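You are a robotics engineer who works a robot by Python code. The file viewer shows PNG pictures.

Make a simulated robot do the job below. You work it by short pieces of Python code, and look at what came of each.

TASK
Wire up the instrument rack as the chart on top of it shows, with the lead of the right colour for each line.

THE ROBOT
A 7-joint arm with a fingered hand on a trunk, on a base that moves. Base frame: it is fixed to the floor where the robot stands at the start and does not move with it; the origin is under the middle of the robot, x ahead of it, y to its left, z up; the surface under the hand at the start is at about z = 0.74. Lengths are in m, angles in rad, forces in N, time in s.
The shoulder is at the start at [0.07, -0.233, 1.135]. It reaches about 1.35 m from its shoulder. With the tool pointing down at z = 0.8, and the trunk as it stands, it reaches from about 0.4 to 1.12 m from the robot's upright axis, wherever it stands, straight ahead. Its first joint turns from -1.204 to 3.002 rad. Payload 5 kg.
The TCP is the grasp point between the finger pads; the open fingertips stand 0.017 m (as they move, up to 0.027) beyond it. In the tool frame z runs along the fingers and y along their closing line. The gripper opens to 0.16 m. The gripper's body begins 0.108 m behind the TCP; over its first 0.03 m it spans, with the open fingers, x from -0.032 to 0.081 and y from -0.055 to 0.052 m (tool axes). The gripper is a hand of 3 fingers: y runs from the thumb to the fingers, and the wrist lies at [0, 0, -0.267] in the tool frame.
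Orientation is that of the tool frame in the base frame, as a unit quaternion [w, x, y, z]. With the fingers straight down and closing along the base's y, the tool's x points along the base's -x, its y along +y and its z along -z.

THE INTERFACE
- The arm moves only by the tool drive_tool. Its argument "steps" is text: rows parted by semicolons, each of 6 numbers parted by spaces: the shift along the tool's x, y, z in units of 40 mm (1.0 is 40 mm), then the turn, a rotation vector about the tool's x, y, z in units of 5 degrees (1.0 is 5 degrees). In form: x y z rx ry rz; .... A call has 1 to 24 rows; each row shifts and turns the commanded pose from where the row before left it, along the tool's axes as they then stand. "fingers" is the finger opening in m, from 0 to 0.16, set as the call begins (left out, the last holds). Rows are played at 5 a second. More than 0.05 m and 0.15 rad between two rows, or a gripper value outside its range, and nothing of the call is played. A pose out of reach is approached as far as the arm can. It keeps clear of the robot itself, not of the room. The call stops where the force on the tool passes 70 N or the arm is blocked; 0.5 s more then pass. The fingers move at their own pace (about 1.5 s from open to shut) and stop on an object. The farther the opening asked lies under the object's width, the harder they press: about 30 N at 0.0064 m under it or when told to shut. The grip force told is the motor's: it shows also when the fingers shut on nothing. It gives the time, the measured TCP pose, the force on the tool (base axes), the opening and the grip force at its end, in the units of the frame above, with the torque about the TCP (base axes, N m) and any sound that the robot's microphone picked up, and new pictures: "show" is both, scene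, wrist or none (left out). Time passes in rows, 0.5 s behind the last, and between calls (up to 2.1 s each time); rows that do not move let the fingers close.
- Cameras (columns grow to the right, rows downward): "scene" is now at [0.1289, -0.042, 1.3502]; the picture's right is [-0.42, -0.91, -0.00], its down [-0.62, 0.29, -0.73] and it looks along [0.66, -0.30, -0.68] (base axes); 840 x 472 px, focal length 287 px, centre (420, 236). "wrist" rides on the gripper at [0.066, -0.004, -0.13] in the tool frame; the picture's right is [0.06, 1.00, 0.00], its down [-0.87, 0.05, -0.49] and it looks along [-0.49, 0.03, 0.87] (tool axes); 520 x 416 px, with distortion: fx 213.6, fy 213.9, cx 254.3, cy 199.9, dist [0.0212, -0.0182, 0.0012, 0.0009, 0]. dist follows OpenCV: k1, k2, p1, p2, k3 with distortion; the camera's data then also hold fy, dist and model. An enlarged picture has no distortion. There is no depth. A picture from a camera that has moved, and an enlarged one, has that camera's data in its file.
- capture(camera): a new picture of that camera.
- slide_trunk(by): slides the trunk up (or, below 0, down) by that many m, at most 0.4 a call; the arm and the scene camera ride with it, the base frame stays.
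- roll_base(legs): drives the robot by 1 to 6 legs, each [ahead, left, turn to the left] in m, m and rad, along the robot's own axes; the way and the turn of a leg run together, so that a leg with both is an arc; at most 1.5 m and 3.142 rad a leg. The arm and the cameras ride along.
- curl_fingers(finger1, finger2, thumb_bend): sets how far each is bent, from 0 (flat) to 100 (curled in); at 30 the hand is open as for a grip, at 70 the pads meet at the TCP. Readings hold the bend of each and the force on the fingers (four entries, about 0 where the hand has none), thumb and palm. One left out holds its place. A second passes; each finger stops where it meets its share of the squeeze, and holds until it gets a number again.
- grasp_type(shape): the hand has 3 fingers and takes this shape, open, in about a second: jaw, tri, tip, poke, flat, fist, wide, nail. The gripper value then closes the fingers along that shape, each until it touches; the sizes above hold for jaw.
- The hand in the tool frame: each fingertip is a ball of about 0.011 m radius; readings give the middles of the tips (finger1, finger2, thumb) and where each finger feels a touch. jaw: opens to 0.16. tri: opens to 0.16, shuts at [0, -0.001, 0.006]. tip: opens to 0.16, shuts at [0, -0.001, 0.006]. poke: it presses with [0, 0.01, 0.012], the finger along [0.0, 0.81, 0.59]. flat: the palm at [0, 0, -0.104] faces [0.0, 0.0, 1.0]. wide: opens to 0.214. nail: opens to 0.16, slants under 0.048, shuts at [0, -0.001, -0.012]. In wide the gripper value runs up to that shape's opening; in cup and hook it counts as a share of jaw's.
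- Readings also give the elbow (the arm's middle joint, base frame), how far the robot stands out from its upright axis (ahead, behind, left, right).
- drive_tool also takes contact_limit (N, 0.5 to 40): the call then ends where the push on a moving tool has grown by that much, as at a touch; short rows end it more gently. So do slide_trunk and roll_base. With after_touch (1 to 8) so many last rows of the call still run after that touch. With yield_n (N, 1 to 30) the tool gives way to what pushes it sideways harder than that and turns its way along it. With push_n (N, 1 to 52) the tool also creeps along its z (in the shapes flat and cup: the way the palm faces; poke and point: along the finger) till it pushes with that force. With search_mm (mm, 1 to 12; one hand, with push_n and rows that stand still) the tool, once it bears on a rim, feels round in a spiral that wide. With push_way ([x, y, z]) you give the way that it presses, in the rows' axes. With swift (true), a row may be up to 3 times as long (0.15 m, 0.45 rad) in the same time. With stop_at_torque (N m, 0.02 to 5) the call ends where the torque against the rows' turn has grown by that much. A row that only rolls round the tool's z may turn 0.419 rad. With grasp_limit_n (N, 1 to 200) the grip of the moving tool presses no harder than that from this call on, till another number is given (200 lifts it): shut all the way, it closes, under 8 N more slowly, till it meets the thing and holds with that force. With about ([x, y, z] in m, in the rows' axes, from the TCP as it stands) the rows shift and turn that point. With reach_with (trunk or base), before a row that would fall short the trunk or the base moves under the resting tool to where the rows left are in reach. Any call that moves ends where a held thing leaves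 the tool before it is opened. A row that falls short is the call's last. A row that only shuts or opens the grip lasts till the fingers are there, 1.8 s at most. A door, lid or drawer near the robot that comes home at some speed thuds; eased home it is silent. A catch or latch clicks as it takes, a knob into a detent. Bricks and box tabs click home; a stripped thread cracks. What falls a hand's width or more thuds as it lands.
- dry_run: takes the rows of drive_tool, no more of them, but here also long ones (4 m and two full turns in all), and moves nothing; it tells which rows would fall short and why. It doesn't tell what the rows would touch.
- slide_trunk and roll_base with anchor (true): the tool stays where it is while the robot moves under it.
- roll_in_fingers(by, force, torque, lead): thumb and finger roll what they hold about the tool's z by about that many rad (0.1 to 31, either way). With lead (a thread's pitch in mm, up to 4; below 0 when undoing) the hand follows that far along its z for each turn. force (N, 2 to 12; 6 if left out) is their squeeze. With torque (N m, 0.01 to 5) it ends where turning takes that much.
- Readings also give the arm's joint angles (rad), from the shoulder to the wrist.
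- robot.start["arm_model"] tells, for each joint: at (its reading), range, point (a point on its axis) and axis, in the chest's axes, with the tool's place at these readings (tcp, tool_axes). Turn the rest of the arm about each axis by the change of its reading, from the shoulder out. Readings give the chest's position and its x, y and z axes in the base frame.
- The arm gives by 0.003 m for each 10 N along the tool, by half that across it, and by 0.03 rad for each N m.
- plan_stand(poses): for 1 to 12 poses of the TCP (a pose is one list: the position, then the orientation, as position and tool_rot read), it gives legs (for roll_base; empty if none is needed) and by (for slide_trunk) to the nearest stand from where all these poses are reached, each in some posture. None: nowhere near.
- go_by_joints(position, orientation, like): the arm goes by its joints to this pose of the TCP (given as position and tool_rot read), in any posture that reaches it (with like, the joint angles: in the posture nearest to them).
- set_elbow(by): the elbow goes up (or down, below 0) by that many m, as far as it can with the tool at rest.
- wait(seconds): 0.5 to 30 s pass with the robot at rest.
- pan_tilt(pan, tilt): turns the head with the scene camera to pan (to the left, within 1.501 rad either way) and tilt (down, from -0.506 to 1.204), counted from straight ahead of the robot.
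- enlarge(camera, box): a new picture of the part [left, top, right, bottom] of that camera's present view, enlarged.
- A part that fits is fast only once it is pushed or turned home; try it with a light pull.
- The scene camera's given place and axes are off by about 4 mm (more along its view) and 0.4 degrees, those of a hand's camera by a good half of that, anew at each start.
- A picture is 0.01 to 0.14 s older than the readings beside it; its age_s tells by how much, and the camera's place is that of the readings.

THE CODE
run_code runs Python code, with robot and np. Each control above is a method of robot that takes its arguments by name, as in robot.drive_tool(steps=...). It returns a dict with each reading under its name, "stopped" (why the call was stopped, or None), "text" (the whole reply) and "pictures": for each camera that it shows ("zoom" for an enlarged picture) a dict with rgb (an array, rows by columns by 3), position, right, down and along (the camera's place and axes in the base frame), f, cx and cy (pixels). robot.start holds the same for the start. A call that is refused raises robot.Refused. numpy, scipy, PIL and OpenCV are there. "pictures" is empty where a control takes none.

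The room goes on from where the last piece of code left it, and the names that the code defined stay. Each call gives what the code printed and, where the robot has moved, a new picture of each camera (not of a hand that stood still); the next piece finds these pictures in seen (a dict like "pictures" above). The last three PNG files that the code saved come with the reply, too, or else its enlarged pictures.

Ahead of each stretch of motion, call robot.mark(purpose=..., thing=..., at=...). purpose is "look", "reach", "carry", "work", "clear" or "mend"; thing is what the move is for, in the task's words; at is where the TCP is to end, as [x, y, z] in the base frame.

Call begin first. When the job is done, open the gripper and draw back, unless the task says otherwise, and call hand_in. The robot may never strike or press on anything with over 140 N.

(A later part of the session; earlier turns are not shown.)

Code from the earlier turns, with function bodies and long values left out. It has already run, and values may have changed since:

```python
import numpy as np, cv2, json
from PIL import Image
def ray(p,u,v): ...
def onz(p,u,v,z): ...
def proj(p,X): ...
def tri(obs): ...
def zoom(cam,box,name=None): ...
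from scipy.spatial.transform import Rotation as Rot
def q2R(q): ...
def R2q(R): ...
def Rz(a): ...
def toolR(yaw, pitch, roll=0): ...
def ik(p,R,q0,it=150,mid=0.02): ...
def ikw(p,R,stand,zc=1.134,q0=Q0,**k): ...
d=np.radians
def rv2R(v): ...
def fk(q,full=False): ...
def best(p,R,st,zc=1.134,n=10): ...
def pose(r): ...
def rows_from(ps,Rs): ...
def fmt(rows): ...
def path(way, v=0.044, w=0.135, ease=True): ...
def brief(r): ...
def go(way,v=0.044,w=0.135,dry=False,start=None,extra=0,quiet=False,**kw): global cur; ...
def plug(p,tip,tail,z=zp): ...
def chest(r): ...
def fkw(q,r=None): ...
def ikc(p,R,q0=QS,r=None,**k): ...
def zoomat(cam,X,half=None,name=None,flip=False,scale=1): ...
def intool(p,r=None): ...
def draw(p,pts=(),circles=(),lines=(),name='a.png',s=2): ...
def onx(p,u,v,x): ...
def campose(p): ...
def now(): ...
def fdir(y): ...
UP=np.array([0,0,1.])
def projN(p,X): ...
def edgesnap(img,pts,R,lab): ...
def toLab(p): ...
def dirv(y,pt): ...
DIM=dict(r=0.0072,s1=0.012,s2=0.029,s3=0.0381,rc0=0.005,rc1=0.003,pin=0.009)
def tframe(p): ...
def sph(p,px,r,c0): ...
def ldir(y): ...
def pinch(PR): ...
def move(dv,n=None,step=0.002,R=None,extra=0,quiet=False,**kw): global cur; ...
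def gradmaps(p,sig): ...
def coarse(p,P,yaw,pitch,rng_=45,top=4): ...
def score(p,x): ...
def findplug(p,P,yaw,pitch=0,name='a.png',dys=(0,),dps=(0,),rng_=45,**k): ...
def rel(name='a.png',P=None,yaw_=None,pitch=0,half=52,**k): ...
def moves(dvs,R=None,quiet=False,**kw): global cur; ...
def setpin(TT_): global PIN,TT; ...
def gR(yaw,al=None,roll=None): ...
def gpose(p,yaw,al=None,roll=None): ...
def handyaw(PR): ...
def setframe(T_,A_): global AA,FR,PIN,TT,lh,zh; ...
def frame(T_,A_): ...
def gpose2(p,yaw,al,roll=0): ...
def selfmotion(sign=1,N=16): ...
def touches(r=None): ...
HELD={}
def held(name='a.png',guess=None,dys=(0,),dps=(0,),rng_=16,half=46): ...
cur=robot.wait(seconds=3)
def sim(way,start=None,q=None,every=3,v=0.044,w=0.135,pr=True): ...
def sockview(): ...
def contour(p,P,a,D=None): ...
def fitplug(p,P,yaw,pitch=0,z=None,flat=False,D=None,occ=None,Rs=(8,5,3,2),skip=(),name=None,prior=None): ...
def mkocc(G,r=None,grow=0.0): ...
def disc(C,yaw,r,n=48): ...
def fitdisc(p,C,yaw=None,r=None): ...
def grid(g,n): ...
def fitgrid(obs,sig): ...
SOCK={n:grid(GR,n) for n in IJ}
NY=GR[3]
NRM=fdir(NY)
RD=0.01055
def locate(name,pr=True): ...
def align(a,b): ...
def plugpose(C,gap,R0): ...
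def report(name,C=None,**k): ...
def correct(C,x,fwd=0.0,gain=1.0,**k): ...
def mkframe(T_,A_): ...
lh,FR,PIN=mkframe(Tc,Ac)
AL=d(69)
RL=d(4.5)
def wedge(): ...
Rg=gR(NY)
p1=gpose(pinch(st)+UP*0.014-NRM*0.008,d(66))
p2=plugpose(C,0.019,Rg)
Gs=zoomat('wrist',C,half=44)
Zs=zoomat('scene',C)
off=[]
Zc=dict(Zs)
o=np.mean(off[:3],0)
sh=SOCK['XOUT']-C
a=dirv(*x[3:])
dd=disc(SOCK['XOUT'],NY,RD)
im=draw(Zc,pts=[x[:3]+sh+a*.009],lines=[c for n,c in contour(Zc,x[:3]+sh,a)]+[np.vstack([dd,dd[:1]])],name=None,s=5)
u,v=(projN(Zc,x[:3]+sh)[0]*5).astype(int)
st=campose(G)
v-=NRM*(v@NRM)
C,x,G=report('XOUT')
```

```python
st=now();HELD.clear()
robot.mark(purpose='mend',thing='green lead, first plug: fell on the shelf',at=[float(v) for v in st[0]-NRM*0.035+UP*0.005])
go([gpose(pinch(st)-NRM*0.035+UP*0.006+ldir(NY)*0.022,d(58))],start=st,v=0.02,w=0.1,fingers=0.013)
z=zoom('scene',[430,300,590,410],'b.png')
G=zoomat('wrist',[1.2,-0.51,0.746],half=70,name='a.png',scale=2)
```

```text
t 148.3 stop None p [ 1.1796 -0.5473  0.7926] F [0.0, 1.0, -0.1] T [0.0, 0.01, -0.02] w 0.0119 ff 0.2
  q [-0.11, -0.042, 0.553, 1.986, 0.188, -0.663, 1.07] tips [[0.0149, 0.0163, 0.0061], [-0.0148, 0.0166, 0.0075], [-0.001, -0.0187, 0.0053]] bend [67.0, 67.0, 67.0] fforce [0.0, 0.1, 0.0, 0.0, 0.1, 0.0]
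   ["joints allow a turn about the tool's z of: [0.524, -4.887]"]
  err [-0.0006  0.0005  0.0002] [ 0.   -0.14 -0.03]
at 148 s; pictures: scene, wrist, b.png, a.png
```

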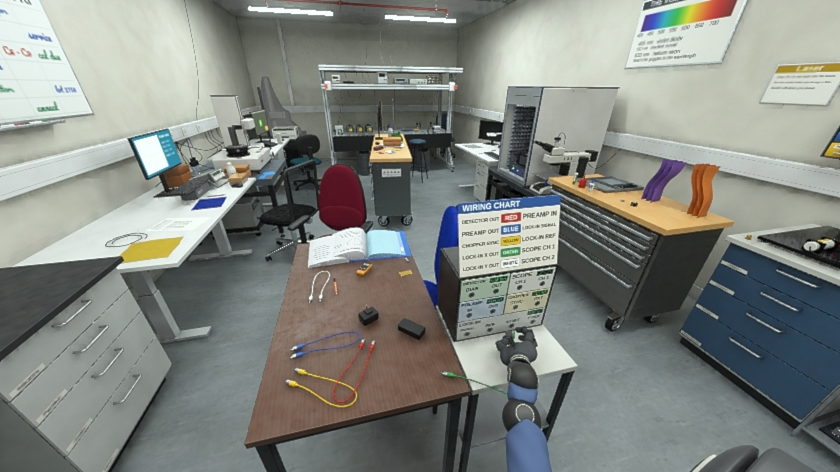

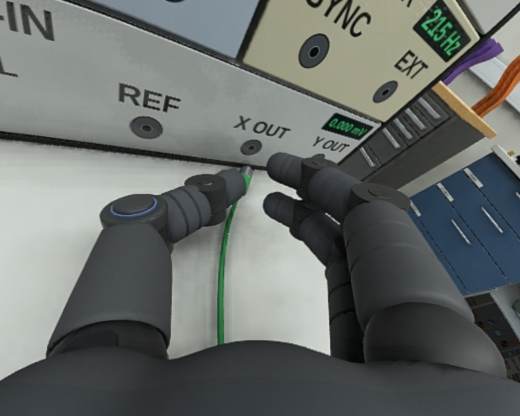

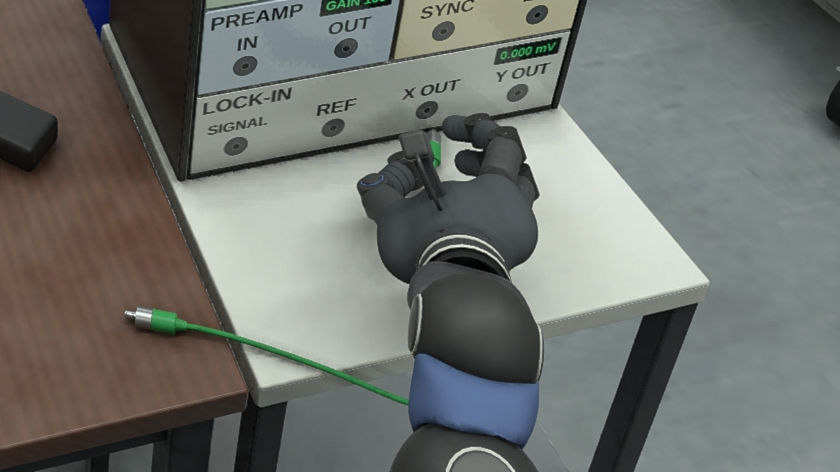

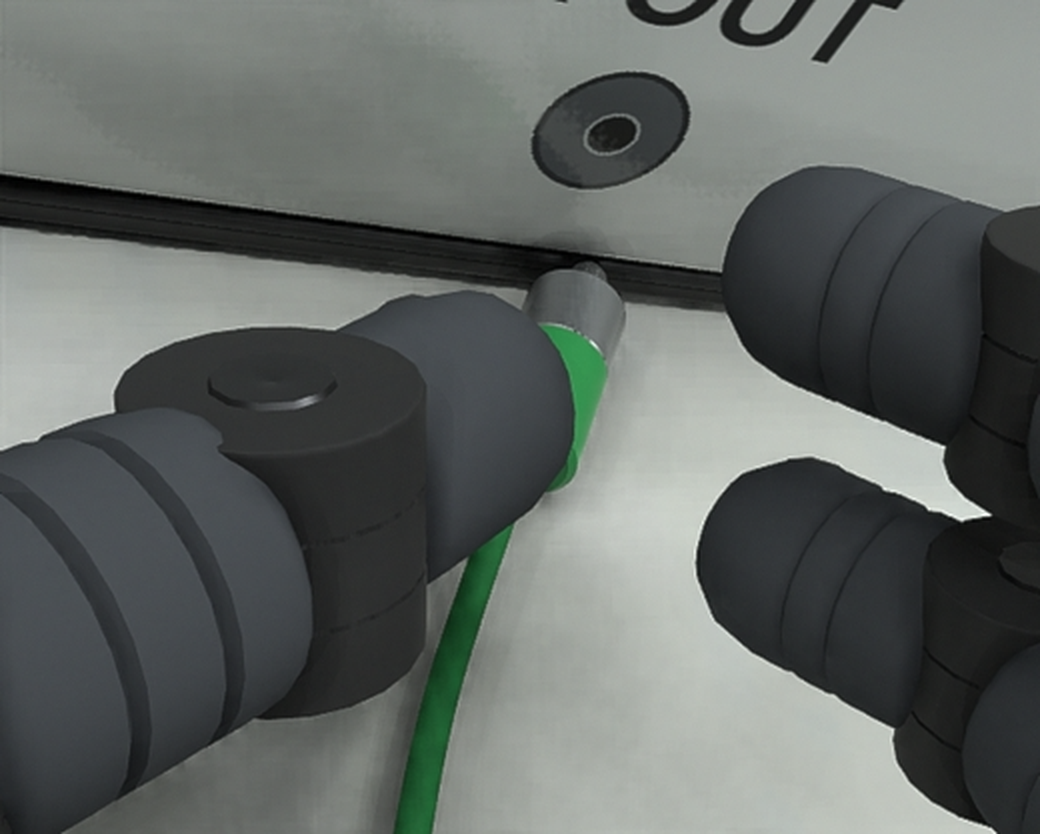

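```python
import inspect
print(cur['text'] if 'text' in cur else cur.keys())
s=robot.capture(camera='scene'); w=robot.capture(camera='wrist')
from PIL import Image
Image.fromarray(s['pictures']['scene']['rgb']).save('s.png'); Image.fromarray(w['pictures']['wrist']['rgb']).save('w.png')
```

```text
time: 148.3
position: [1.1796, -0.5473, 0.7926]
tool_rot: [-0.15, 0.614, 0.55, 0.546]
contact_force: [0.0, 1.0, -0.1]
wrist_torque: [0.0, 0.01, -0.02]
width: 0.0119
finger_force: 0.2
shape: tip
bend: [67.0, 67.0, 67.0]
finger forces: [0.0, 0.1, 0.0, 0.0, 0.1, 0.0]
fingertips: [[0.0149, 0.0163, 0.0061], [-0.0148, 0.0166, 0.0075], [-0.001, -0.0187, 0.0053]]
joint angles: [-0.11, -0.042, 0.553, 1.986, 0.188, -0.663, 1.07]
elbow: [0.8298, -1.2148, 0.7755]
joints allow a turn about the tool's z of: [0.524, -4.887]
trunk travel left (down, up): [-0.726, 0.214]
robot x, y, heading: [0.6086, -1.2893, 1.721]
stands out: [0.682, 0.28, 0.28, 0.715]
chest position: [0.6115, -1.2872, 1.3353]
chest axes: [[-0.1481, 0.989, -0.0017], [-0.989, -0.1481, 0.0035], [0.0032, 0.0022, 1.0]]
head pan, tilt: [-0.45, 0.482]
at 148 s; pictures: s.png, w.png
```

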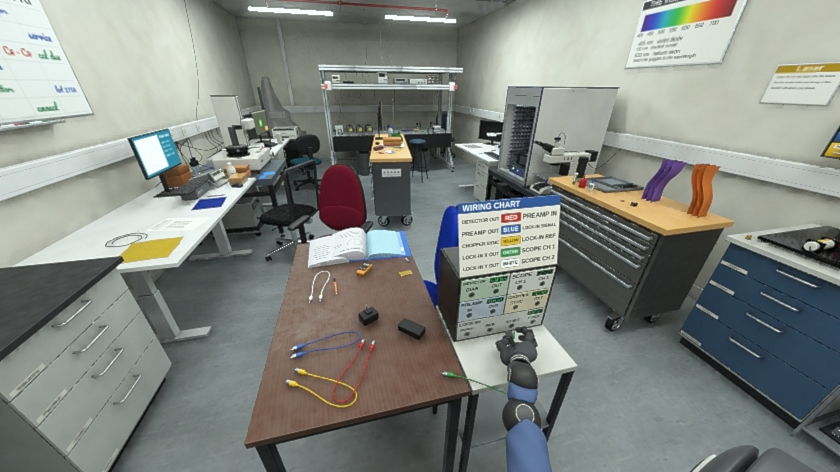

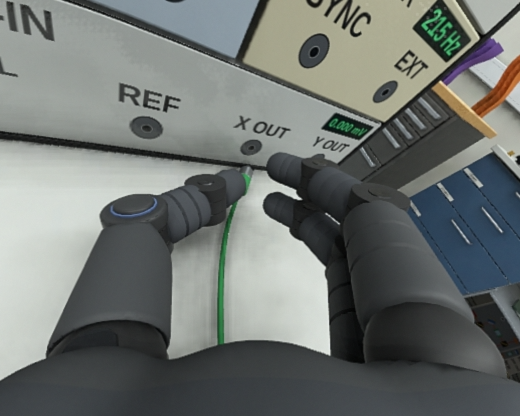

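```python
g=dict(globals())
for k,v in g.items():
    if isinstance(v,dict) and 'fingertips' in v:
        print(k,v.get('time'),v.get('shape'),v.get('width'),v.get('finger_force'),v.get('bend'),v['fingertips'],touches(v))
print([k for k,v in g.items() if callable(v) and not k.startswith('_')])
print([k for k,v in g.items() if not callable(v) and not k.startswith('_')])
print(FR,PIN,lh,np.degrees([AL,RL]))
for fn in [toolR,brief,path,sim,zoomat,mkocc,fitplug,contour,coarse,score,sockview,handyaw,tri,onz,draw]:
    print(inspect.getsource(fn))
```

```text
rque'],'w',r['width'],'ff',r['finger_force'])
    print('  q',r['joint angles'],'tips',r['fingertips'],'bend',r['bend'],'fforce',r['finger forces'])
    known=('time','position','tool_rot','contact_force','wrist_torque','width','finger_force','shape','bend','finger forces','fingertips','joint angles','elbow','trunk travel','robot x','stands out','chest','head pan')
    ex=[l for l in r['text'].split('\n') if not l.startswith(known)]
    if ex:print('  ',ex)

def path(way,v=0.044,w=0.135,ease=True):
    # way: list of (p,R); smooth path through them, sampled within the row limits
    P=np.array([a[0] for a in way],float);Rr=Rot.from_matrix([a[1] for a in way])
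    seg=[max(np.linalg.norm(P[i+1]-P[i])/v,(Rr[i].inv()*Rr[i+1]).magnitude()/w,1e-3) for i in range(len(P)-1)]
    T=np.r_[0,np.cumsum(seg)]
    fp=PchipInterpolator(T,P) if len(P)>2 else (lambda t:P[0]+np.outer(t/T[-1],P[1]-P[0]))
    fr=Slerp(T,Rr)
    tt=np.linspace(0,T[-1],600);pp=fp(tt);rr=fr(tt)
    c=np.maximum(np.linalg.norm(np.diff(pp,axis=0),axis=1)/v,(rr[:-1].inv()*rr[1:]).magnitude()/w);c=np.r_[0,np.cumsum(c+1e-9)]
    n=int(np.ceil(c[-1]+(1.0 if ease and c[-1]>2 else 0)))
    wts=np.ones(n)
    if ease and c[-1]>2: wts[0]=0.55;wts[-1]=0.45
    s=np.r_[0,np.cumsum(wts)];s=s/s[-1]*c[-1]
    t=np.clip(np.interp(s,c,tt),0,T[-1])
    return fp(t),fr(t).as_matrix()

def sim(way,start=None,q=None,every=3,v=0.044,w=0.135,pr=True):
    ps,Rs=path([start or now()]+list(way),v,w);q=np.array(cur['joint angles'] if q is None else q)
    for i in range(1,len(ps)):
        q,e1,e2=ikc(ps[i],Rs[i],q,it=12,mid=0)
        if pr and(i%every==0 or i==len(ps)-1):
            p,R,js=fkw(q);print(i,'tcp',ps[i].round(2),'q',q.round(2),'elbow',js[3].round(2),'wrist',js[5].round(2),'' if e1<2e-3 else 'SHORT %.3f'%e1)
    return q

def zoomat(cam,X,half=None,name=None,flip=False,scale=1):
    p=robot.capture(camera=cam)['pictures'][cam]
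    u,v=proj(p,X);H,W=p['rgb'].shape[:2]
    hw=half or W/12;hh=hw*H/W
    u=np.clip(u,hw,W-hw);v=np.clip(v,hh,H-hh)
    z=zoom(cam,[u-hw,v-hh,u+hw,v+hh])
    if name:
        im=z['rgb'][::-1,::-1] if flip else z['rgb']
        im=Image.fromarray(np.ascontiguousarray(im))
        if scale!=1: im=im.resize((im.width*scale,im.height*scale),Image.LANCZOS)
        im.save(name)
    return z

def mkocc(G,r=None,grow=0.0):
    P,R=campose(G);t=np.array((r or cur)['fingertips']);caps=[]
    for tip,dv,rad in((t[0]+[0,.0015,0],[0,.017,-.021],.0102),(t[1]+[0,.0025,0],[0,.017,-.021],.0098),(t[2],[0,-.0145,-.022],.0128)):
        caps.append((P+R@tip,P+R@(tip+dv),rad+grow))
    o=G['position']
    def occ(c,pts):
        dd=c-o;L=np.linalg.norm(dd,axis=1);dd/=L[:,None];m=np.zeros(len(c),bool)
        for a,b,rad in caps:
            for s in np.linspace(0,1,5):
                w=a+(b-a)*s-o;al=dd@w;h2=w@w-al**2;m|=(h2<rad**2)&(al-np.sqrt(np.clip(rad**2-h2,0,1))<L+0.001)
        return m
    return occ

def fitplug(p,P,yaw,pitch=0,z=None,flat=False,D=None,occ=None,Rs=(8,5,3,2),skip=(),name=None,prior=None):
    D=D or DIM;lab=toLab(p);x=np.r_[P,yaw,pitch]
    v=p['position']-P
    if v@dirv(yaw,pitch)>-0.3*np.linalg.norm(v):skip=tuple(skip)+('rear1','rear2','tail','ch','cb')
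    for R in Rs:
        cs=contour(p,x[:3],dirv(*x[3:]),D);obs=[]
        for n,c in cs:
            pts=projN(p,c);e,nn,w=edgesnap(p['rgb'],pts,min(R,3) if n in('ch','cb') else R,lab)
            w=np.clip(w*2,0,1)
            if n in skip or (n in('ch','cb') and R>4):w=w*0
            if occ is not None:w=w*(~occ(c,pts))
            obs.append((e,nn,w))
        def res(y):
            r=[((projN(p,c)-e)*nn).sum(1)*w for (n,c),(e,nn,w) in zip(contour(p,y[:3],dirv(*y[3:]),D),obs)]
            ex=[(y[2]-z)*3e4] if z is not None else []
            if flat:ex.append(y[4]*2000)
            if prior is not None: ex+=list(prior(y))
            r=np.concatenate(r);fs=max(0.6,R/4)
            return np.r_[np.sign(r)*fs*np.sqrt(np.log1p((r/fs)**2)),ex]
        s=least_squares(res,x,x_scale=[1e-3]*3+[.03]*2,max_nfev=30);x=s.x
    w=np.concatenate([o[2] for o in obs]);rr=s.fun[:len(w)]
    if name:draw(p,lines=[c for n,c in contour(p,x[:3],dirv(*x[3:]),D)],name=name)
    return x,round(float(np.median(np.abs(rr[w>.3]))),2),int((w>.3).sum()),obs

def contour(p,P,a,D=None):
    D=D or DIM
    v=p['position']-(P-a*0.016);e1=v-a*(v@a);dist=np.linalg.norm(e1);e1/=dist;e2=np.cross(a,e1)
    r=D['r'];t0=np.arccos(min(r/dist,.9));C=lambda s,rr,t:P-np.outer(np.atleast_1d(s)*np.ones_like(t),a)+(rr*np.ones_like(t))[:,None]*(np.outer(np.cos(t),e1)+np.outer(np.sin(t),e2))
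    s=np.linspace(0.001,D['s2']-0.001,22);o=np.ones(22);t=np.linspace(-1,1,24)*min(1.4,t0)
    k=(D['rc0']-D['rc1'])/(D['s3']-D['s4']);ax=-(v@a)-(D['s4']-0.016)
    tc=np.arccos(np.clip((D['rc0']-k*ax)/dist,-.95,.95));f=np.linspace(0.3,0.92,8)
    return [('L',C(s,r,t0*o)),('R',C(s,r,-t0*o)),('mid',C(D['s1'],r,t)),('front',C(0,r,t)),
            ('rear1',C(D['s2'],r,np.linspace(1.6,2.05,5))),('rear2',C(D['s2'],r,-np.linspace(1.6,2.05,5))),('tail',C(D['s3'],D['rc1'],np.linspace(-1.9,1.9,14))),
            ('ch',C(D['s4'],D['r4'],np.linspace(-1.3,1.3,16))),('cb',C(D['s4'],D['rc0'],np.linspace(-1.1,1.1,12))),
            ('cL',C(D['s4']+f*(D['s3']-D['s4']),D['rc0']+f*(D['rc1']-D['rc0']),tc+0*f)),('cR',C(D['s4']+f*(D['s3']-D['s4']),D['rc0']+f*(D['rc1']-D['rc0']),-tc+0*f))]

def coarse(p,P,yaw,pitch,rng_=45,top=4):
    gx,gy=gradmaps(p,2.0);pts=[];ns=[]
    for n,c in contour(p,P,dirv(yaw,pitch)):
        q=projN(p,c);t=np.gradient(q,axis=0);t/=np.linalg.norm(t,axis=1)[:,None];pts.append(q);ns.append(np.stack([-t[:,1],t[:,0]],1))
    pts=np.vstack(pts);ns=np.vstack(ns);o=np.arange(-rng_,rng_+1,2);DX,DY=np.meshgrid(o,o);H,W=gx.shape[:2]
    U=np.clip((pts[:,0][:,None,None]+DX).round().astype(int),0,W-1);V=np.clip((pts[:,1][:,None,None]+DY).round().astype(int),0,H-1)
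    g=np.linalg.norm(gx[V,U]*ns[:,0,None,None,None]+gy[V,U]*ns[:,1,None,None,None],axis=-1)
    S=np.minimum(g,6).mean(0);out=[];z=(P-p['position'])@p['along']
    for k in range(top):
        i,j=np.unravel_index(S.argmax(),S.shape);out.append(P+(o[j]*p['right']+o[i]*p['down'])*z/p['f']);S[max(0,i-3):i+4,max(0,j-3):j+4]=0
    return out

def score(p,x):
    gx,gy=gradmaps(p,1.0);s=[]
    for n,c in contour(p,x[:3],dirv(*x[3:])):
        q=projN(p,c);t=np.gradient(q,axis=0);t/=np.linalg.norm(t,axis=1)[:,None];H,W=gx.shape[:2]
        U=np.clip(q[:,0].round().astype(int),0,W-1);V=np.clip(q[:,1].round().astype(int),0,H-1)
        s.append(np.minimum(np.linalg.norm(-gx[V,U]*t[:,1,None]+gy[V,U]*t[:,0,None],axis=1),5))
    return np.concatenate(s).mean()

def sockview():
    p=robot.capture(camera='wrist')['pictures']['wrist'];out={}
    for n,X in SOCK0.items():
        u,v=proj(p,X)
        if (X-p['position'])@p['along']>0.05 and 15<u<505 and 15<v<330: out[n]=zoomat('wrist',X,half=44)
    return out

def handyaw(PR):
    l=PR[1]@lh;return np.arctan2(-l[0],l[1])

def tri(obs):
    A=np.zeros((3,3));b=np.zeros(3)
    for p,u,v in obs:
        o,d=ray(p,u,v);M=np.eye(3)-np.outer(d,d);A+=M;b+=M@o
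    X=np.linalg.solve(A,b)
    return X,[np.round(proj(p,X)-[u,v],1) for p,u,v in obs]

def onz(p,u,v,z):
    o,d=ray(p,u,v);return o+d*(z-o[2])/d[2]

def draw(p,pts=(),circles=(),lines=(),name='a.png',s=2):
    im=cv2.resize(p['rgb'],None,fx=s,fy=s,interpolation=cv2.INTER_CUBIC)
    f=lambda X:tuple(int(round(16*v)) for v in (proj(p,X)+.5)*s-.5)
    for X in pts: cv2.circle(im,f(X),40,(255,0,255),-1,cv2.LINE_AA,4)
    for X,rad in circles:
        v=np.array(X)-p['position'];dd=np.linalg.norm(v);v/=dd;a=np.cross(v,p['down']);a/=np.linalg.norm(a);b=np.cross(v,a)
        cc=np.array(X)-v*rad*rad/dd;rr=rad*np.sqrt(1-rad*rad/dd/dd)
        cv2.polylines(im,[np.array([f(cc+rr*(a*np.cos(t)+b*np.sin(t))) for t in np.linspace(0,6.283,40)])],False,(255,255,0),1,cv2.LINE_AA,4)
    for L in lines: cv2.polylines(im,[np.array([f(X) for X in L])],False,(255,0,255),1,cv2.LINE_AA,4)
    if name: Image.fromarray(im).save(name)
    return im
at 148 s; pictures: none, as the robot has not moved
```

```python
g=dict(globals())
for k,v in g.items():
    if isinstance(v,dict) and 'fingertips' in v:
        print(k,v.get('time'),v.get('shape'),v.get('width'),v.get('finger_force'),v.get('bend'),v['fingertips'],touches(v))
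print([k for k,v in g.items() if callable(v) and not k.startswith('_')])
print(FR,PIN,lh,np.degrees([AL,RL]),DIM)
print(robot.start['text'][:1500])
print([(j['at'],j['range']) for j in robot.start['arm_model']['joints']] if 'joints' in robot.start['arm_model'] else robot.start['arm_model'])
```

```text
r 16.0 tip 0.1601 0.1 [30.0, 30.0, 30.0] [[0.0147, 0.0895, 0.0055], [-0.0148, 0.0904, 0.0054], [0.0, -0.0919, 0.0049]] [None, None, None]
cur 148.3 tip 0.0119 0.2 [67.0, 67.0, 67.0] [[0.0149, 0.0163, 0.0061], [-0.0148, 0.0166, 0.0075], [-0.001, -0.0187, 0.0053]] [None, None, None]
['ray', 'onz', 'proj', 'tri', 'zoom', 'Rot', 'q2R', 'R2q', 'fk', 'Rz', 'toolR', 'ik', 'ikw', 'd', 'rv2R', 'best', 'res', 'pose', 'Slerp', 'RotationSpline', 'CubicSpline', 'PchipInterpolator', 'rows_from', 'fmt', 'path', 'brief', 'go', 'plug', 'gR', 'gpose', 'chest', 'fkw', 'ikc', 'zoomat', 'intool', 'draw', 'onx', 'campose', 'now', 'fdir', 'least_squares', 'map_coordinates', 'projN', 'contour', 'edgesnap', 'toLab', 'dirv', 'fitplug', 'tframe', 'sph', 'ldir', 'pinch', 'move', 'rel', 'gradmaps', 'coarse', 'score', 'findplug', 'handyaw', 'moves', 'setpin', 'setframe', 'frame', 'gpose2', 'selfmotion', 'mkframe', 'mkocc', 'touches', 'held', 'sim', 'sockview', 'disc', 'fitdisc', 'grid', 'fitgrid', 'locate', 'align', 'plugpose', 'report', 'correct', 'wedge', 'fn']
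[[-0.8633  0.5043  0.0201]
 [-0.5047 -0.8626 -0.0344]
 [ 0.     -0.0398  0.9992]] [-0.0078  0.0001  0.0056] [ 0.5043 -0.8626 -0.0398] [69.   4.5] {'r': 0.0072, 's1': 0.012, 's2': 0.029, 's3': np.float64(0.03810874997668577), 'rc0': np.float64(0.004433477244830062), 'rc1': np.float64(0.002948128302877084), 'pin': 0.009, 's4': np.float64(0.030052652914905574), 'r4': np.float64(0.006194495852468995)}
time: 0.0
position: [0.5182, -0.5327, 1.1806]
tool_rot: [-0.001, 0.0, 1.0, 0.0]
contact_force: [-0.5, -0.5, -0.1]
wrist_torque: [0.02, 0.0, 0.04]
width: 0.16
finger_force: 0.1
shape: jaw
bend: [30.0, 30.0, 30.0]
finger forces: [0.0, 0.0, 0.0, 0.0, 0.1, 0.0]
fingertips: [[0.0149, 0.0902, 0.0071], [-0.0144, 0.0898, 0.0064], [0.0, -0.0919, 0.0049]]
joint angles: [0.058, 2.361, 0.195, 2.002, -1.396, 0.806, 0.564]
elbow: [0.0796, -0.6219, 1.5398]
trunk travel left (down, up): [-0.525, 0.415]
robot x, y, heading: [0.0007, 0.0012, -0.003]
stands out: [0.579, 0.28, 0.28, 0.731]
chest position: [0.0025, -0.006, 1.1339]
chest axes: [[1.0, 0.0, -0.002], [0.0, 1.0, 0.0051], [0.002, -0.0051, 1.0]]
head pan, tilt: [-0.431, 0.749]
{'at': [0.05812, 2.36073, 0.19513, 2.00207, -1.39626, 0.80687, 0.56339], 'range': [[-1.15192, 2.96706], [-0.40143, 2.56563], [-2.56563, 2.56563], [0.03491, 2.51327], [-1.46608, 1.46608], [-2.00713, 2.00713], [-3.00197, 3.00197]], 'point': [[0.0677, -0.1395, 0.0014], [0.0677, -0.2274, 0.0018], [0.0605, -0.3454, 0.1219], [0.0803, -0.6155, 0.4094], [0.4759, -0.4596, 0.3854], [0.5124, -0.5177, 0.3209], [0.5126, -0.5182, 0.2659]], 'axis': [[0.0, -1.0, 0.0051], [-0.9982, -0.0003, -0.0601], [-0.0427, -0.7003, 0.7126], [-0.2351, 0.7002, 0.6741], [0.3672, -0.5781, 0.7286], [0.8455, 0.534, -0.0024], [0.0031, -0.0093, -1.0]], 'slides': [False, False, False, False, False, False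, False], 'tcp': [0.5132, -0.5202, 0.0541], 'tool_axes': [[-1.0, 0.0001, -0.0031], [0.0001, 1.0, -0.0093], [0.0031, -0.0093, -1.0]]}
at 148 s; pictures: none, as the robot has not moved
```

```python
x,G=rel(P=np.array([1.21,-0.497,0.7462]),yaw_=d(52),flat=True,z=0.7462,dys=(-10,0,10),occ=mkocc(G))
Z=zoom('scene',[420,310,600,411],'b.png')
```

```text
plug front [ 1.2151 -0.4924  0.7462] yaw,pitch [55.5 -0. ] fit (2.34, 0.14, 74) | pinch rel front f,l,u mm [-62.7  -3.7  37.4] hand yaw 58.0
at 148 s; pictures: a.png, b.png
```

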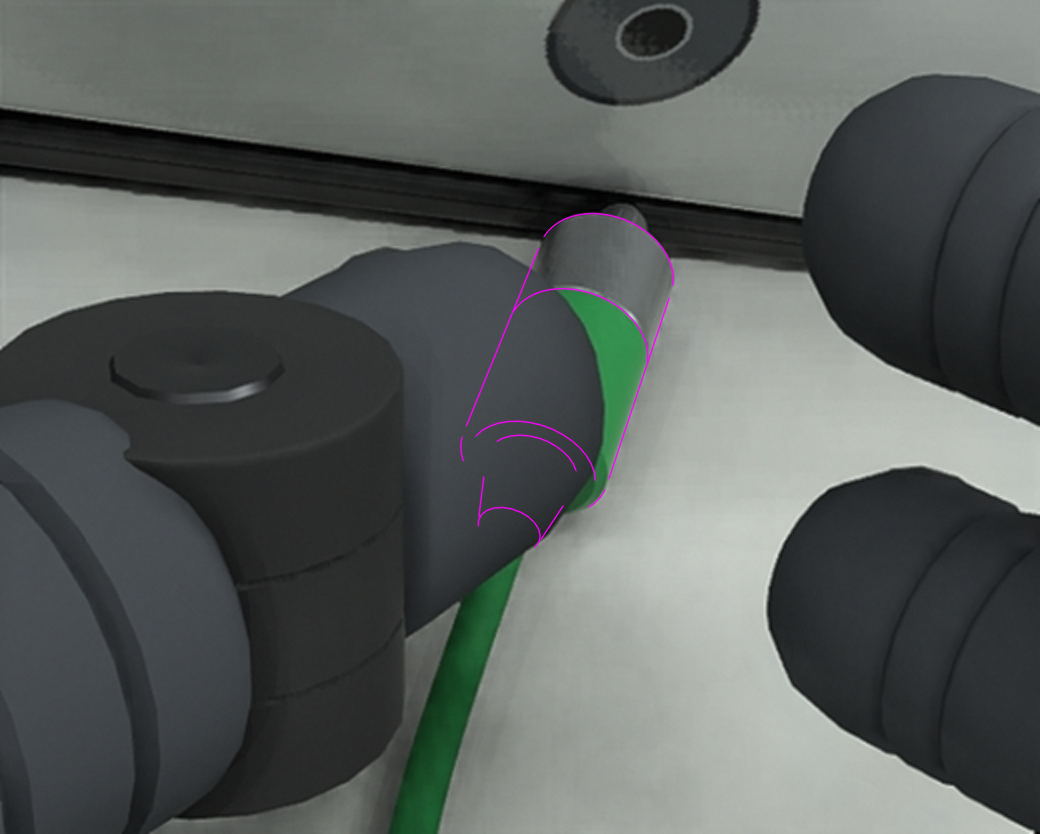

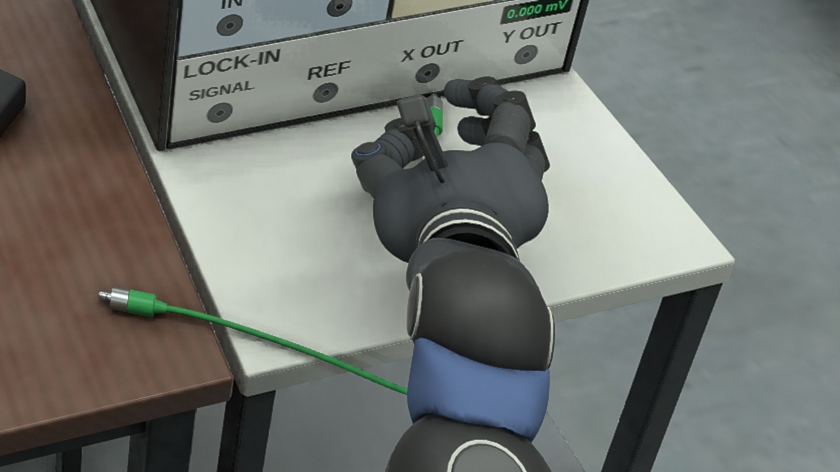

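```python
y=x[3];P=x[:3].copy()
tgt=P-0.0235*fdir(y)+0.001*ldir(y)
robot.mark(purpose='reach',thing='green lead, first plug',at=list(gpose(tgt+UP*0.004,y)[0]))
go([gpose(tgt-0.012*fdir(y)+UP*0.022,y),gpose(tgt+UP*0.0105,y)],start=now(),v=0.02,extra=1)
x,G=rel(P=P,yaw_=y,flat=True,z=0.7462,occ=mkocc(zoomat('wrist',P,half=52)))
```

```text
t 149.5 stop None p [ 1.1978 -0.5112  0.7659] F [-0.3, -0.2, -0.1] T [0.03, 0.02, 0.0] w 0.0119 ff 0.0
  q [-0.038, -0.03, 0.552, 1.871, 0.246, -0.606, 1.044] tips [[0.0149, 0.0163, 0.0061], [-0.0148, 0.0166, 0.0075], [-0.001, -0.0187, 0.0053]] bend [67.0, 67.0, 67.0] fforce [0.1, 0.0, 0.0, 0.1, 0.0, 0.0]
   ["joints allow a turn about the tool's z of: [0.524, -5.236]"]
  err [0.0014 0.0002 0.0007] [ 0.34  0.16 -0.05]
plug front [ 1.2165 -0.493   0.7462] yaw,pitch [55.3  0. ] fit (3.89, 0.22, 142) | pinch rel front f,l,u mm [-23.1   1.9  11.7] hand yaw 55.4
at 150 s; pictures: scene, wrist, a.png
```

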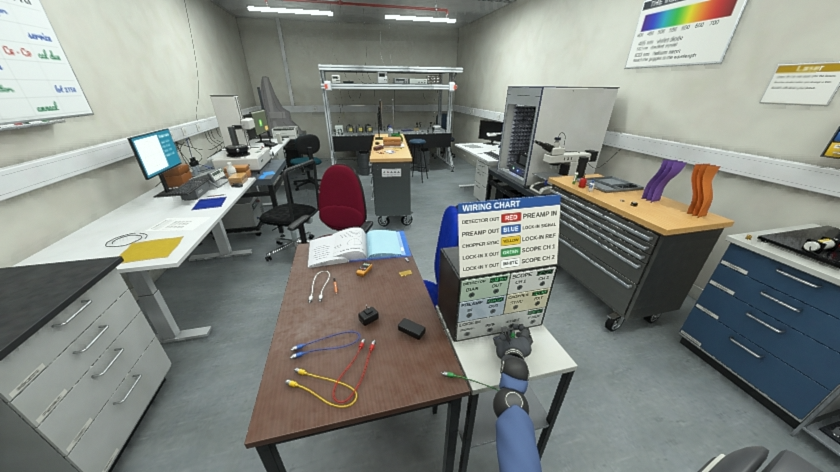

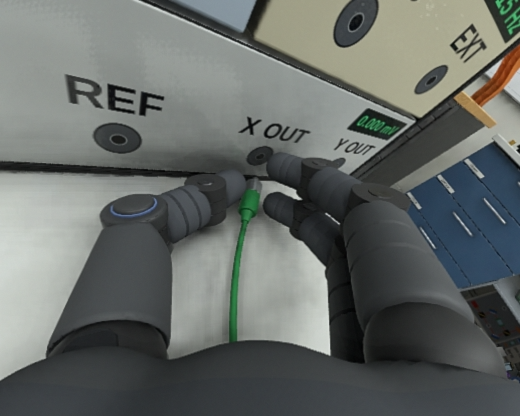

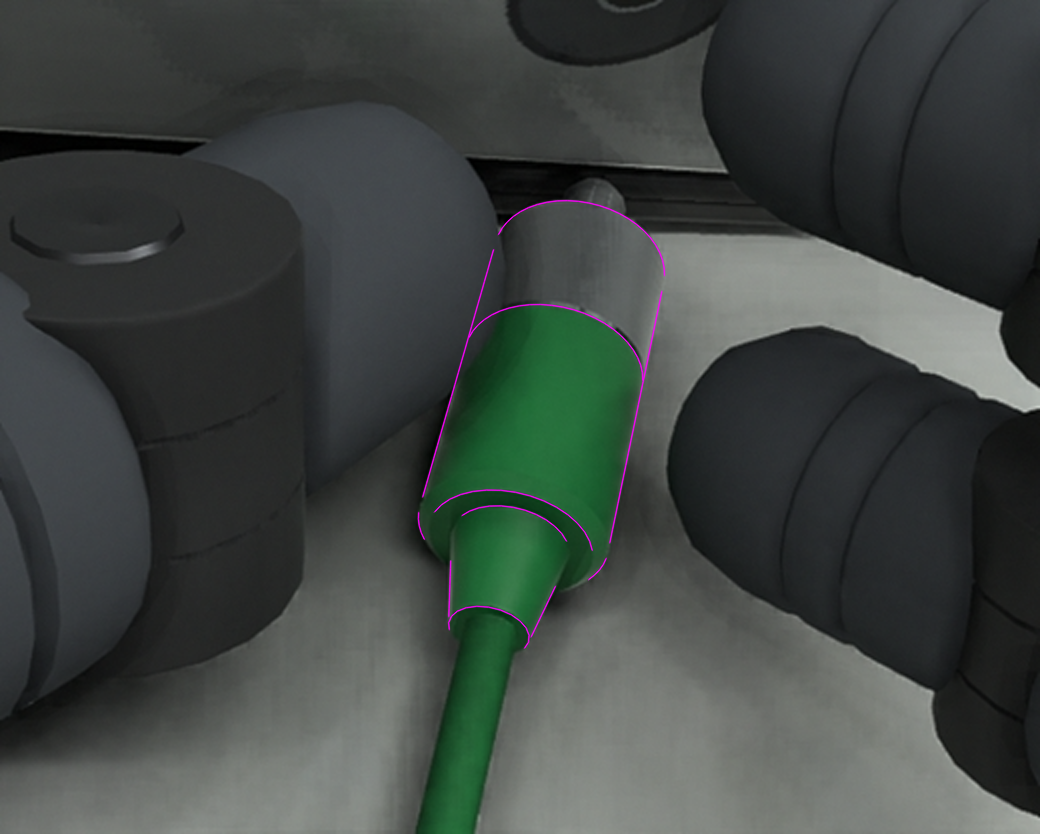

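```python
def wedgeclose(x,u0,l0=1.0,f0=0.0):
    y=x[3]
    move(-UP*(u0-9)*1e-3+ldir(y)*(1.0-l0)*1e-3+fdir(y)*f0*1e-3,n=1,quiet=True) if u0>10.5 or abs(l0-1)>0.7 else None
    move(-UP*0.006,step=0.0015,contact_limit=3)
    moves([-UP*.0012,-UP*.001,0*UP,0*UP,0*UP],fingers=0,grasp_limit_n=2)
wedgeclose(x,11.7,1.9)
x,G=rel(P=x[:3],yaw_=x[3],occ=mkocc(G))
```

```text
t 151.3 stop stopped in row 4: the force on the tool changed by as much as was asked; the commanded pose now lies on the row's line, as far along as the tool got p [ 1.1997 -0.5118  0.7614] F [0.7, 0.0, 1.5] T [0.02, 0.0, -0.01] w 0.0116 ff 0.0
  q [-0.042, -0.03, 0.553, 1.862, 0.239, -0.595, 1.051] tips [[0.0149, 0.0163, 0.0061], [-0.0148, 0.0166, 0.0075], [-0.001, -0.0187, 0.0053]] bend [67.0, 67.0, 67.0] fforce [0.0, 0.1, 0.0, 0.1, 2.3, 0.0]
   ['touch: [-, -, [-0.0069, -0.0259, 0.0132]]', "joints allow a turn about the tool's z of: [0.524, -5.236]", "stopped in row 4: the force on the tool changed by as much as was asked; the commanded pose now lies on the row's line, as far along as the tool got"]
t 152.5 stop None p [ 1.1985 -0.513   0.7602] F [-0.6, 0.5, 4.2] T [-0.01, -0.05, -0.05] w 0.0018 ff 2.2
  q [-0.042, -0.03, 0.553, 1.861, 0.239, -0.592, 1.051] tips [[0.0152, 0.0089, 0.0057], [-0.0151, 0.0143, 0.0067], [-0.0001, -0.0132, 0.0051]] bend [70.0, 68.0, 70.0] fforce [0.1, 5.1, 0.0, 0.0, 3.0, 0.1]
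   ['mean force: [-0.92, 0.03, 2.84]', 'touch: [-, [-0.0168, 0.0081, 0.0128], [-0.0074, -0.0071, 0.0071]]', "joints allow a turn about the tool's z of: [0.524, -5.236]"]
plug front [ 1.2183 -0.494   0.746 ] yaw,pitch [55.4  0.1] fit (3.12, 0.22, 112) | pinch rel front f,l,u mm [-24.1   1.6   5. ] hand yaw 55.3
at 153 s; pictures: scene, wrist, a.png
```

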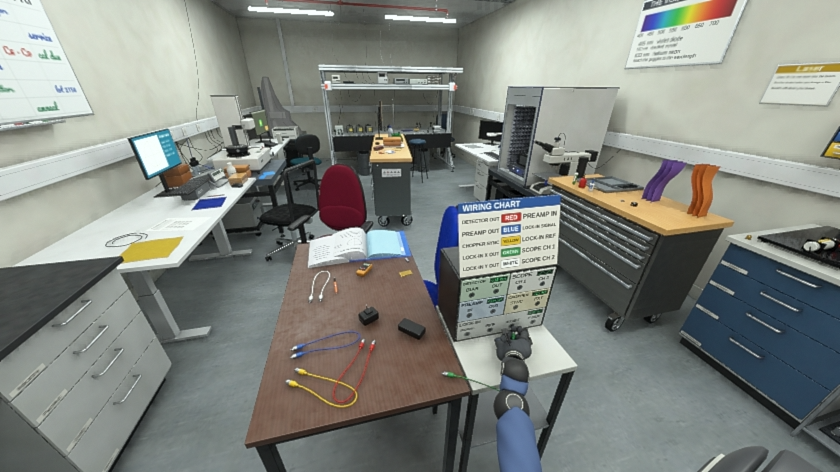

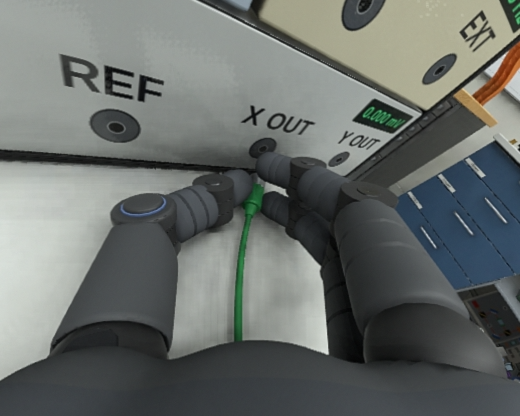

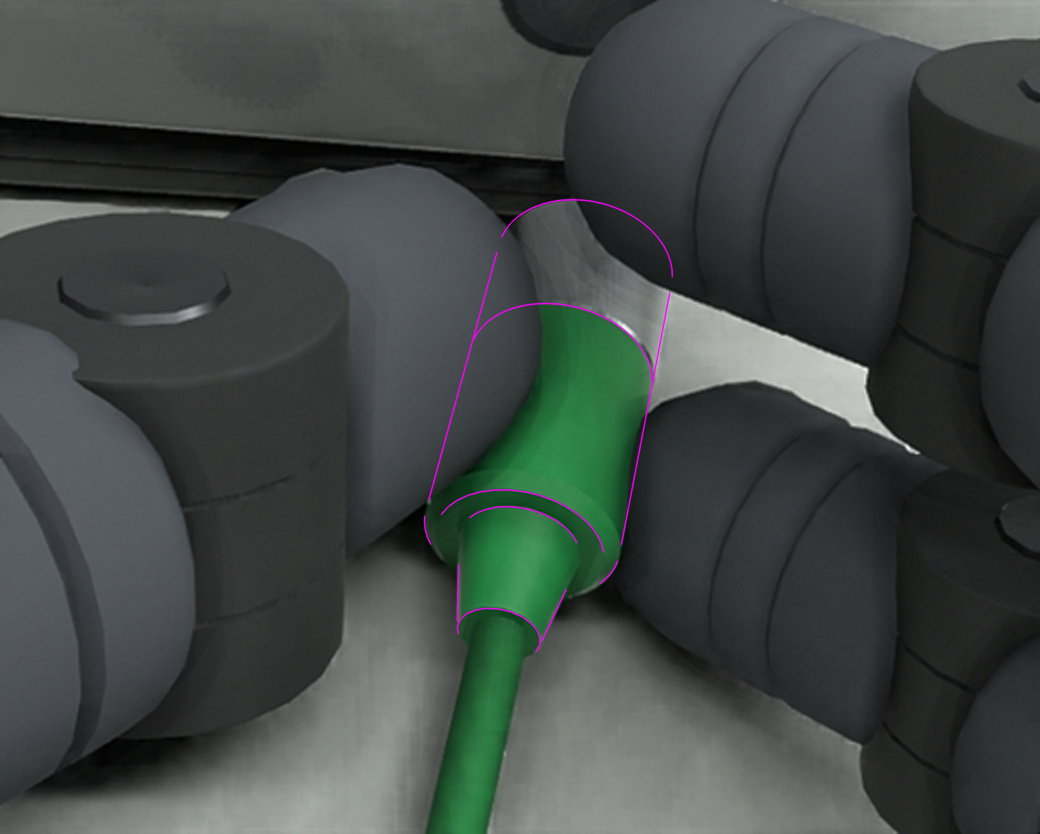

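```python
ZS=0.739
e1=onz(Z,575,71,ZS);e2=onz(Z,733,261,ZS);e3=onz(Z,245,376,ZS);print(e1,e2,e3)
print('plug2',onz(Z,110,298,0.7462),onz(Z,168,308,0.7462))
def tpose(p,yaw,droop,al=None,roll=None):
    R=Rot.from_rotvec(ldir(yaw)*droop).as_matrix()@gR(yaw,al,roll);return np.array(p,float)-R@PIN,R
PR=now();p0=pinch(PR)
E=e1+(e2-e1)*((-0.585-e1[1])/(e2[1]-e1[1]));print('edge point',E)
yw=d(5)
way=[gpose(p0+UP*0.015-NRM*0.006,d(55)),gpose([1.26,-0.555,0.785],d(35)),tpose(E+fdir(yw)*0.02+UP*0.03,yw,d(12)),tpose(E+fdir(yw)*0.047-UP*0.008,yw,d(35))]
sim(way,start=PR,every=2)
go(way,start=PR,dry=True)
```

```text
[ 1.341  -0.4942  0.739 ] [ 1.3277 -0.6835  0.739 ] [ 0.9531 -0.6585  0.739 ]
plug2 [ 0.8868 -0.5826  0.7462] [ 0.9222 -0.6018  0.7462]
edge point [ 1.3347 -0.585   0.739 ]
2 tcp [ 1.21 -0.53  0.79] q [ 0.   -0.07  0.55  1.89  0.45 -0.62  0.92] elbow [ 0.8  -1.15  0.77] wrist [ 1.04 -0.71  0.88] 
4 tcp [ 1.26 -0.56  0.79] q [ 0.11 -0.08  0.58  1.84  0.72 -0.56  0.78] elbow [ 0.79 -1.1   0.78] wrist [ 1.05 -0.69  0.89] 
6 tcp [ 1.31 -0.57  0.79] q [ 0.26 -0.06  0.64  1.75  0.96 -0.55  0.67] elbow [ 0.79 -1.02  0.8 ] wrist [ 1.09 -0.65  0.91] 
8 tcp [ 1.35 -0.58  0.78] q [ 0.41 -0.01  0.71  1.59  1.17 -0.5   0.62] elbow [ 0.81 -0.94  0.83] wrist [ 1.13 -0.6   0.92] 
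10 tcp [ 1.37 -0.58  0.76] q [ 0.52  0.05  0.81  1.52  1.27 -0.67  0.47] elbow [ 0.84 -0.88  0.86] wrist [ 1.19 -0.59  0.95] 
12 tcp [ 1.38 -0.58  0.74] q [ 0.6   0.11  0.88  1.43  1.36 -0.78  0.34] elbow [ 0.87 -0.84  0.89] wrist [ 1.24 -0.59  0.96] 
12 rows: every row is in reach
fingertips at the last pose, as now bent (base frame): [[1.402, -0.576, 0.743], [1.383, -0.596, 0.729], [1.381, -0.565, 0.731]]
at 153 s; pictures: scene, wrist
```

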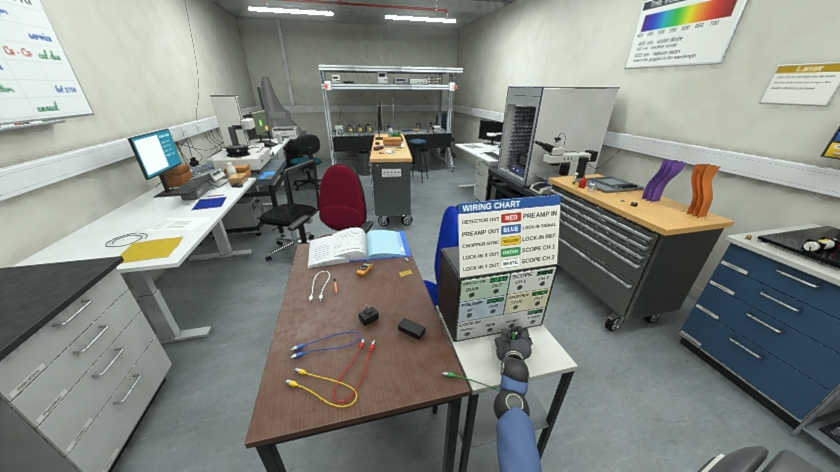

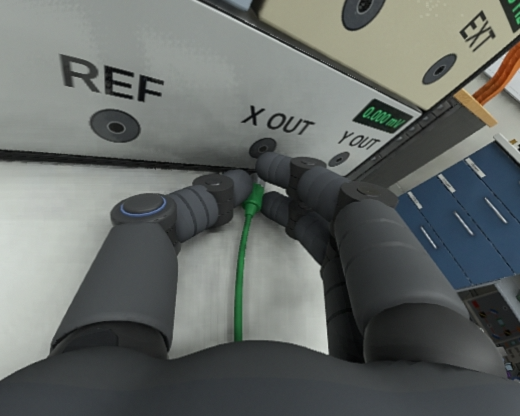

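```python
print('XOUT by scene',onz(Z,427,73,0.7709),SOCK['XOUT'])
E=E+np.array([0.006,-0.002,0])
robot.mark(purpose='carry',thing='green lead, first plug',at=list(tpose(E+fdir(yw)*0.047-UP*0.008,yw,d(35))[0]))
moves([UP*0.001,UP*0.002,UP*0.004-NRM*0.001],fingers=0,grasp_limit_n=6)
PR=now()
way=[gpose(p0+UP*0.022-NRM*0.012+fdir(0)*0.005,d(52)),gpose([1.265,-0.555,0.785],d(33)),tpose(E+fdir(yw)*0.03+UP*0.03,yw,d(18))]
go(way,start=PR,v=0.03,extra=1)
HELD.clear();x,G=held()
Z=zoom('scene',[420,310,600,411],'b.png')
```

```text
XOUT by scene [ 1.1986 -0.4853  0.7709] [ 1.2105 -0.4838  0.7709]
t 154.2 stop None p [ 1.1979 -0.5141  0.766 ] F [0.9, -0.7, -0.6] T [-0.01, 0.01, -0.01] w 0.003 ff 3.2
  q [-0.042, -0.031, 0.553, 1.873, 0.241, -0.604, 1.045] tips [[0.0148, 0.0093, 0.0048], [-0.0151, 0.0143, 0.0067], [-0.0001, -0.0132, 0.0051]] bend [71.0, 68.0, 69.0] fforce [0.0, 3.2, 0.0, 0.0, 3.4, 0.1]
   ['touch: [-, [-0.0137, 0.0049, 0.0081], [-0.0076, -0.0067, 0.0059]]', "joints allow a turn about the tool's z of: [0.524, -5.061]"]
t 156.7 stop None p [ 1.3708 -0.5796  0.7777] F [-0.1, 0.1, 0.6] T [-0.01, 0.0, 0.0] w 0.0014 ff 3.5
  q [0.473, 0.023, 0.757, 1.581, 1.234, -0.586, 0.524] tips [[0.0151, 0.009, 0.0069], [-0.0151, 0.0143, 0.0067], [-0.0001, -0.0132, 0.0051]] bend [71.0, 68.0, 70.0] fforce [0.1, 3.3, 0.0, 0.1, 3.2, 0.1]
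   ['touch: [-, [-0.0128, 0.0047, 0.0082], [-0.0068, -0.0062, 0.0067]]', "joints allow a turn about the tool's z of: [3.491, -3.665]"]
  err [ 0.0005  0.0012 -0.0002] [ 0.01  0.05 -0.1 ]
held: P [-0.0048  0.0031  0.0304] a [0.349  0.1641 0.9226] alpha 67.4 side -0.1 | world [ 1.3933 -0.5816  0.7554] [  4.8 -16.4] (2.76, 0.01, 109) chord 12.5 grip at s=23.5 off-axis [0.8 1.5 3. ]
at 157 s; pictures: scene, wrist, a.png, b.png
```

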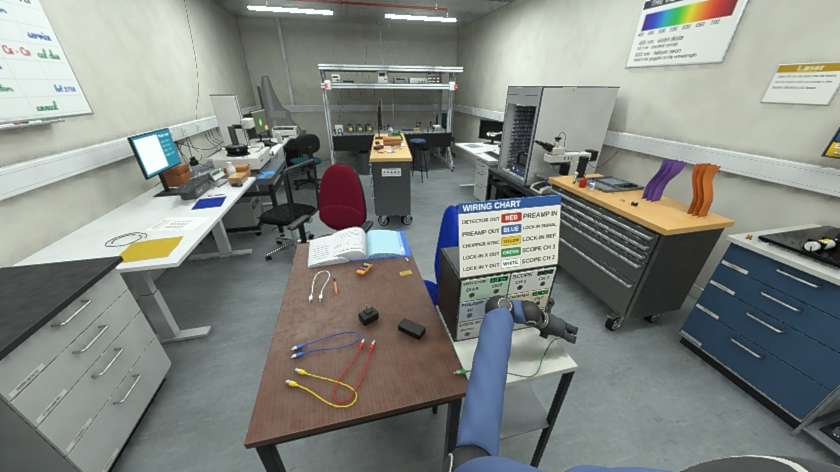

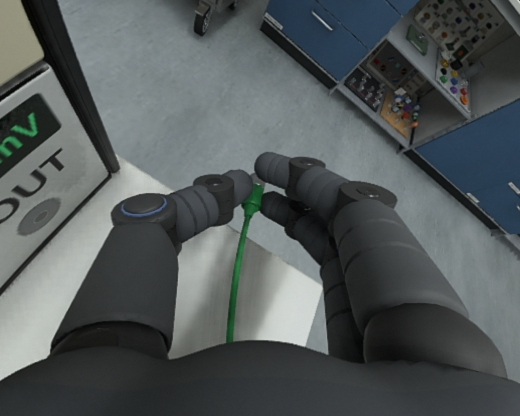

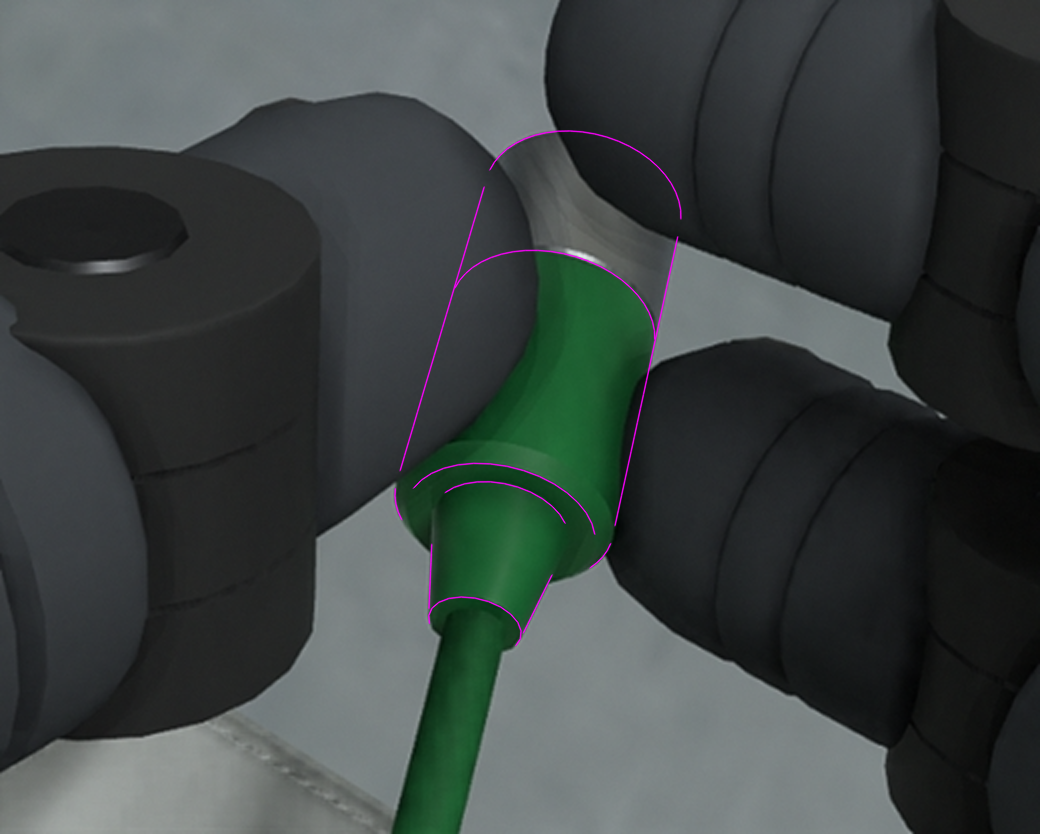

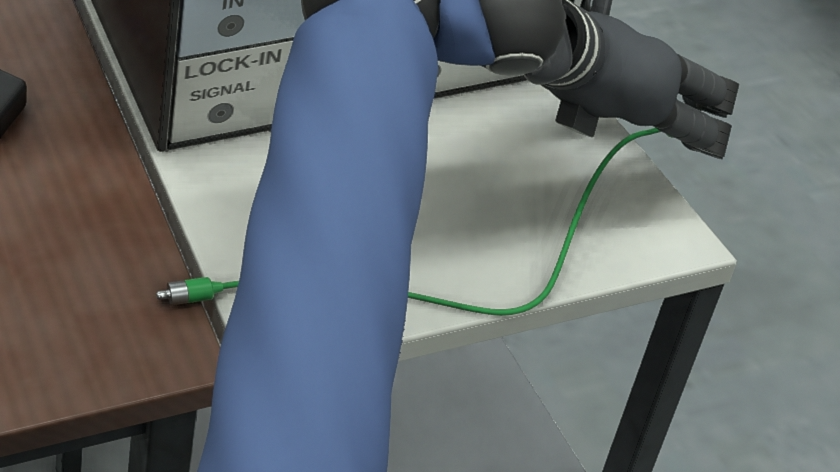

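```python
print(onz(G,228/2,712/2,ZS),onz(G,398/2,815/2,ZS))
W=robot.capture(camera='wrist')['pictures']['wrist']
print(onz(W,121,158,ZS),onz(W,323,287,ZS))
print('cord bend',onz(Z,520,312,0.741),'plug2',onz(Z,170,294,0.7462),onz(Z,222,286,0.7462))
print(pinch(now()))
```

```text
[ 1.3524 -0.5779  0.739 ] [ 1.3518 -0.5923  0.739 ]
[ 1.3581 -0.488   0.739 ] [ 1.3449 -0.6804  0.739 ]
cord bend [ 1.1546 -0.6728  0.741 ] plug2 [ 0.9277 -0.5914  0.7462] [ 0.9649 -0.5964  0.7462]
[ 1.3716 -0.582   0.768 ]
at 157 s; pictures: none, as the robot has not moved
```

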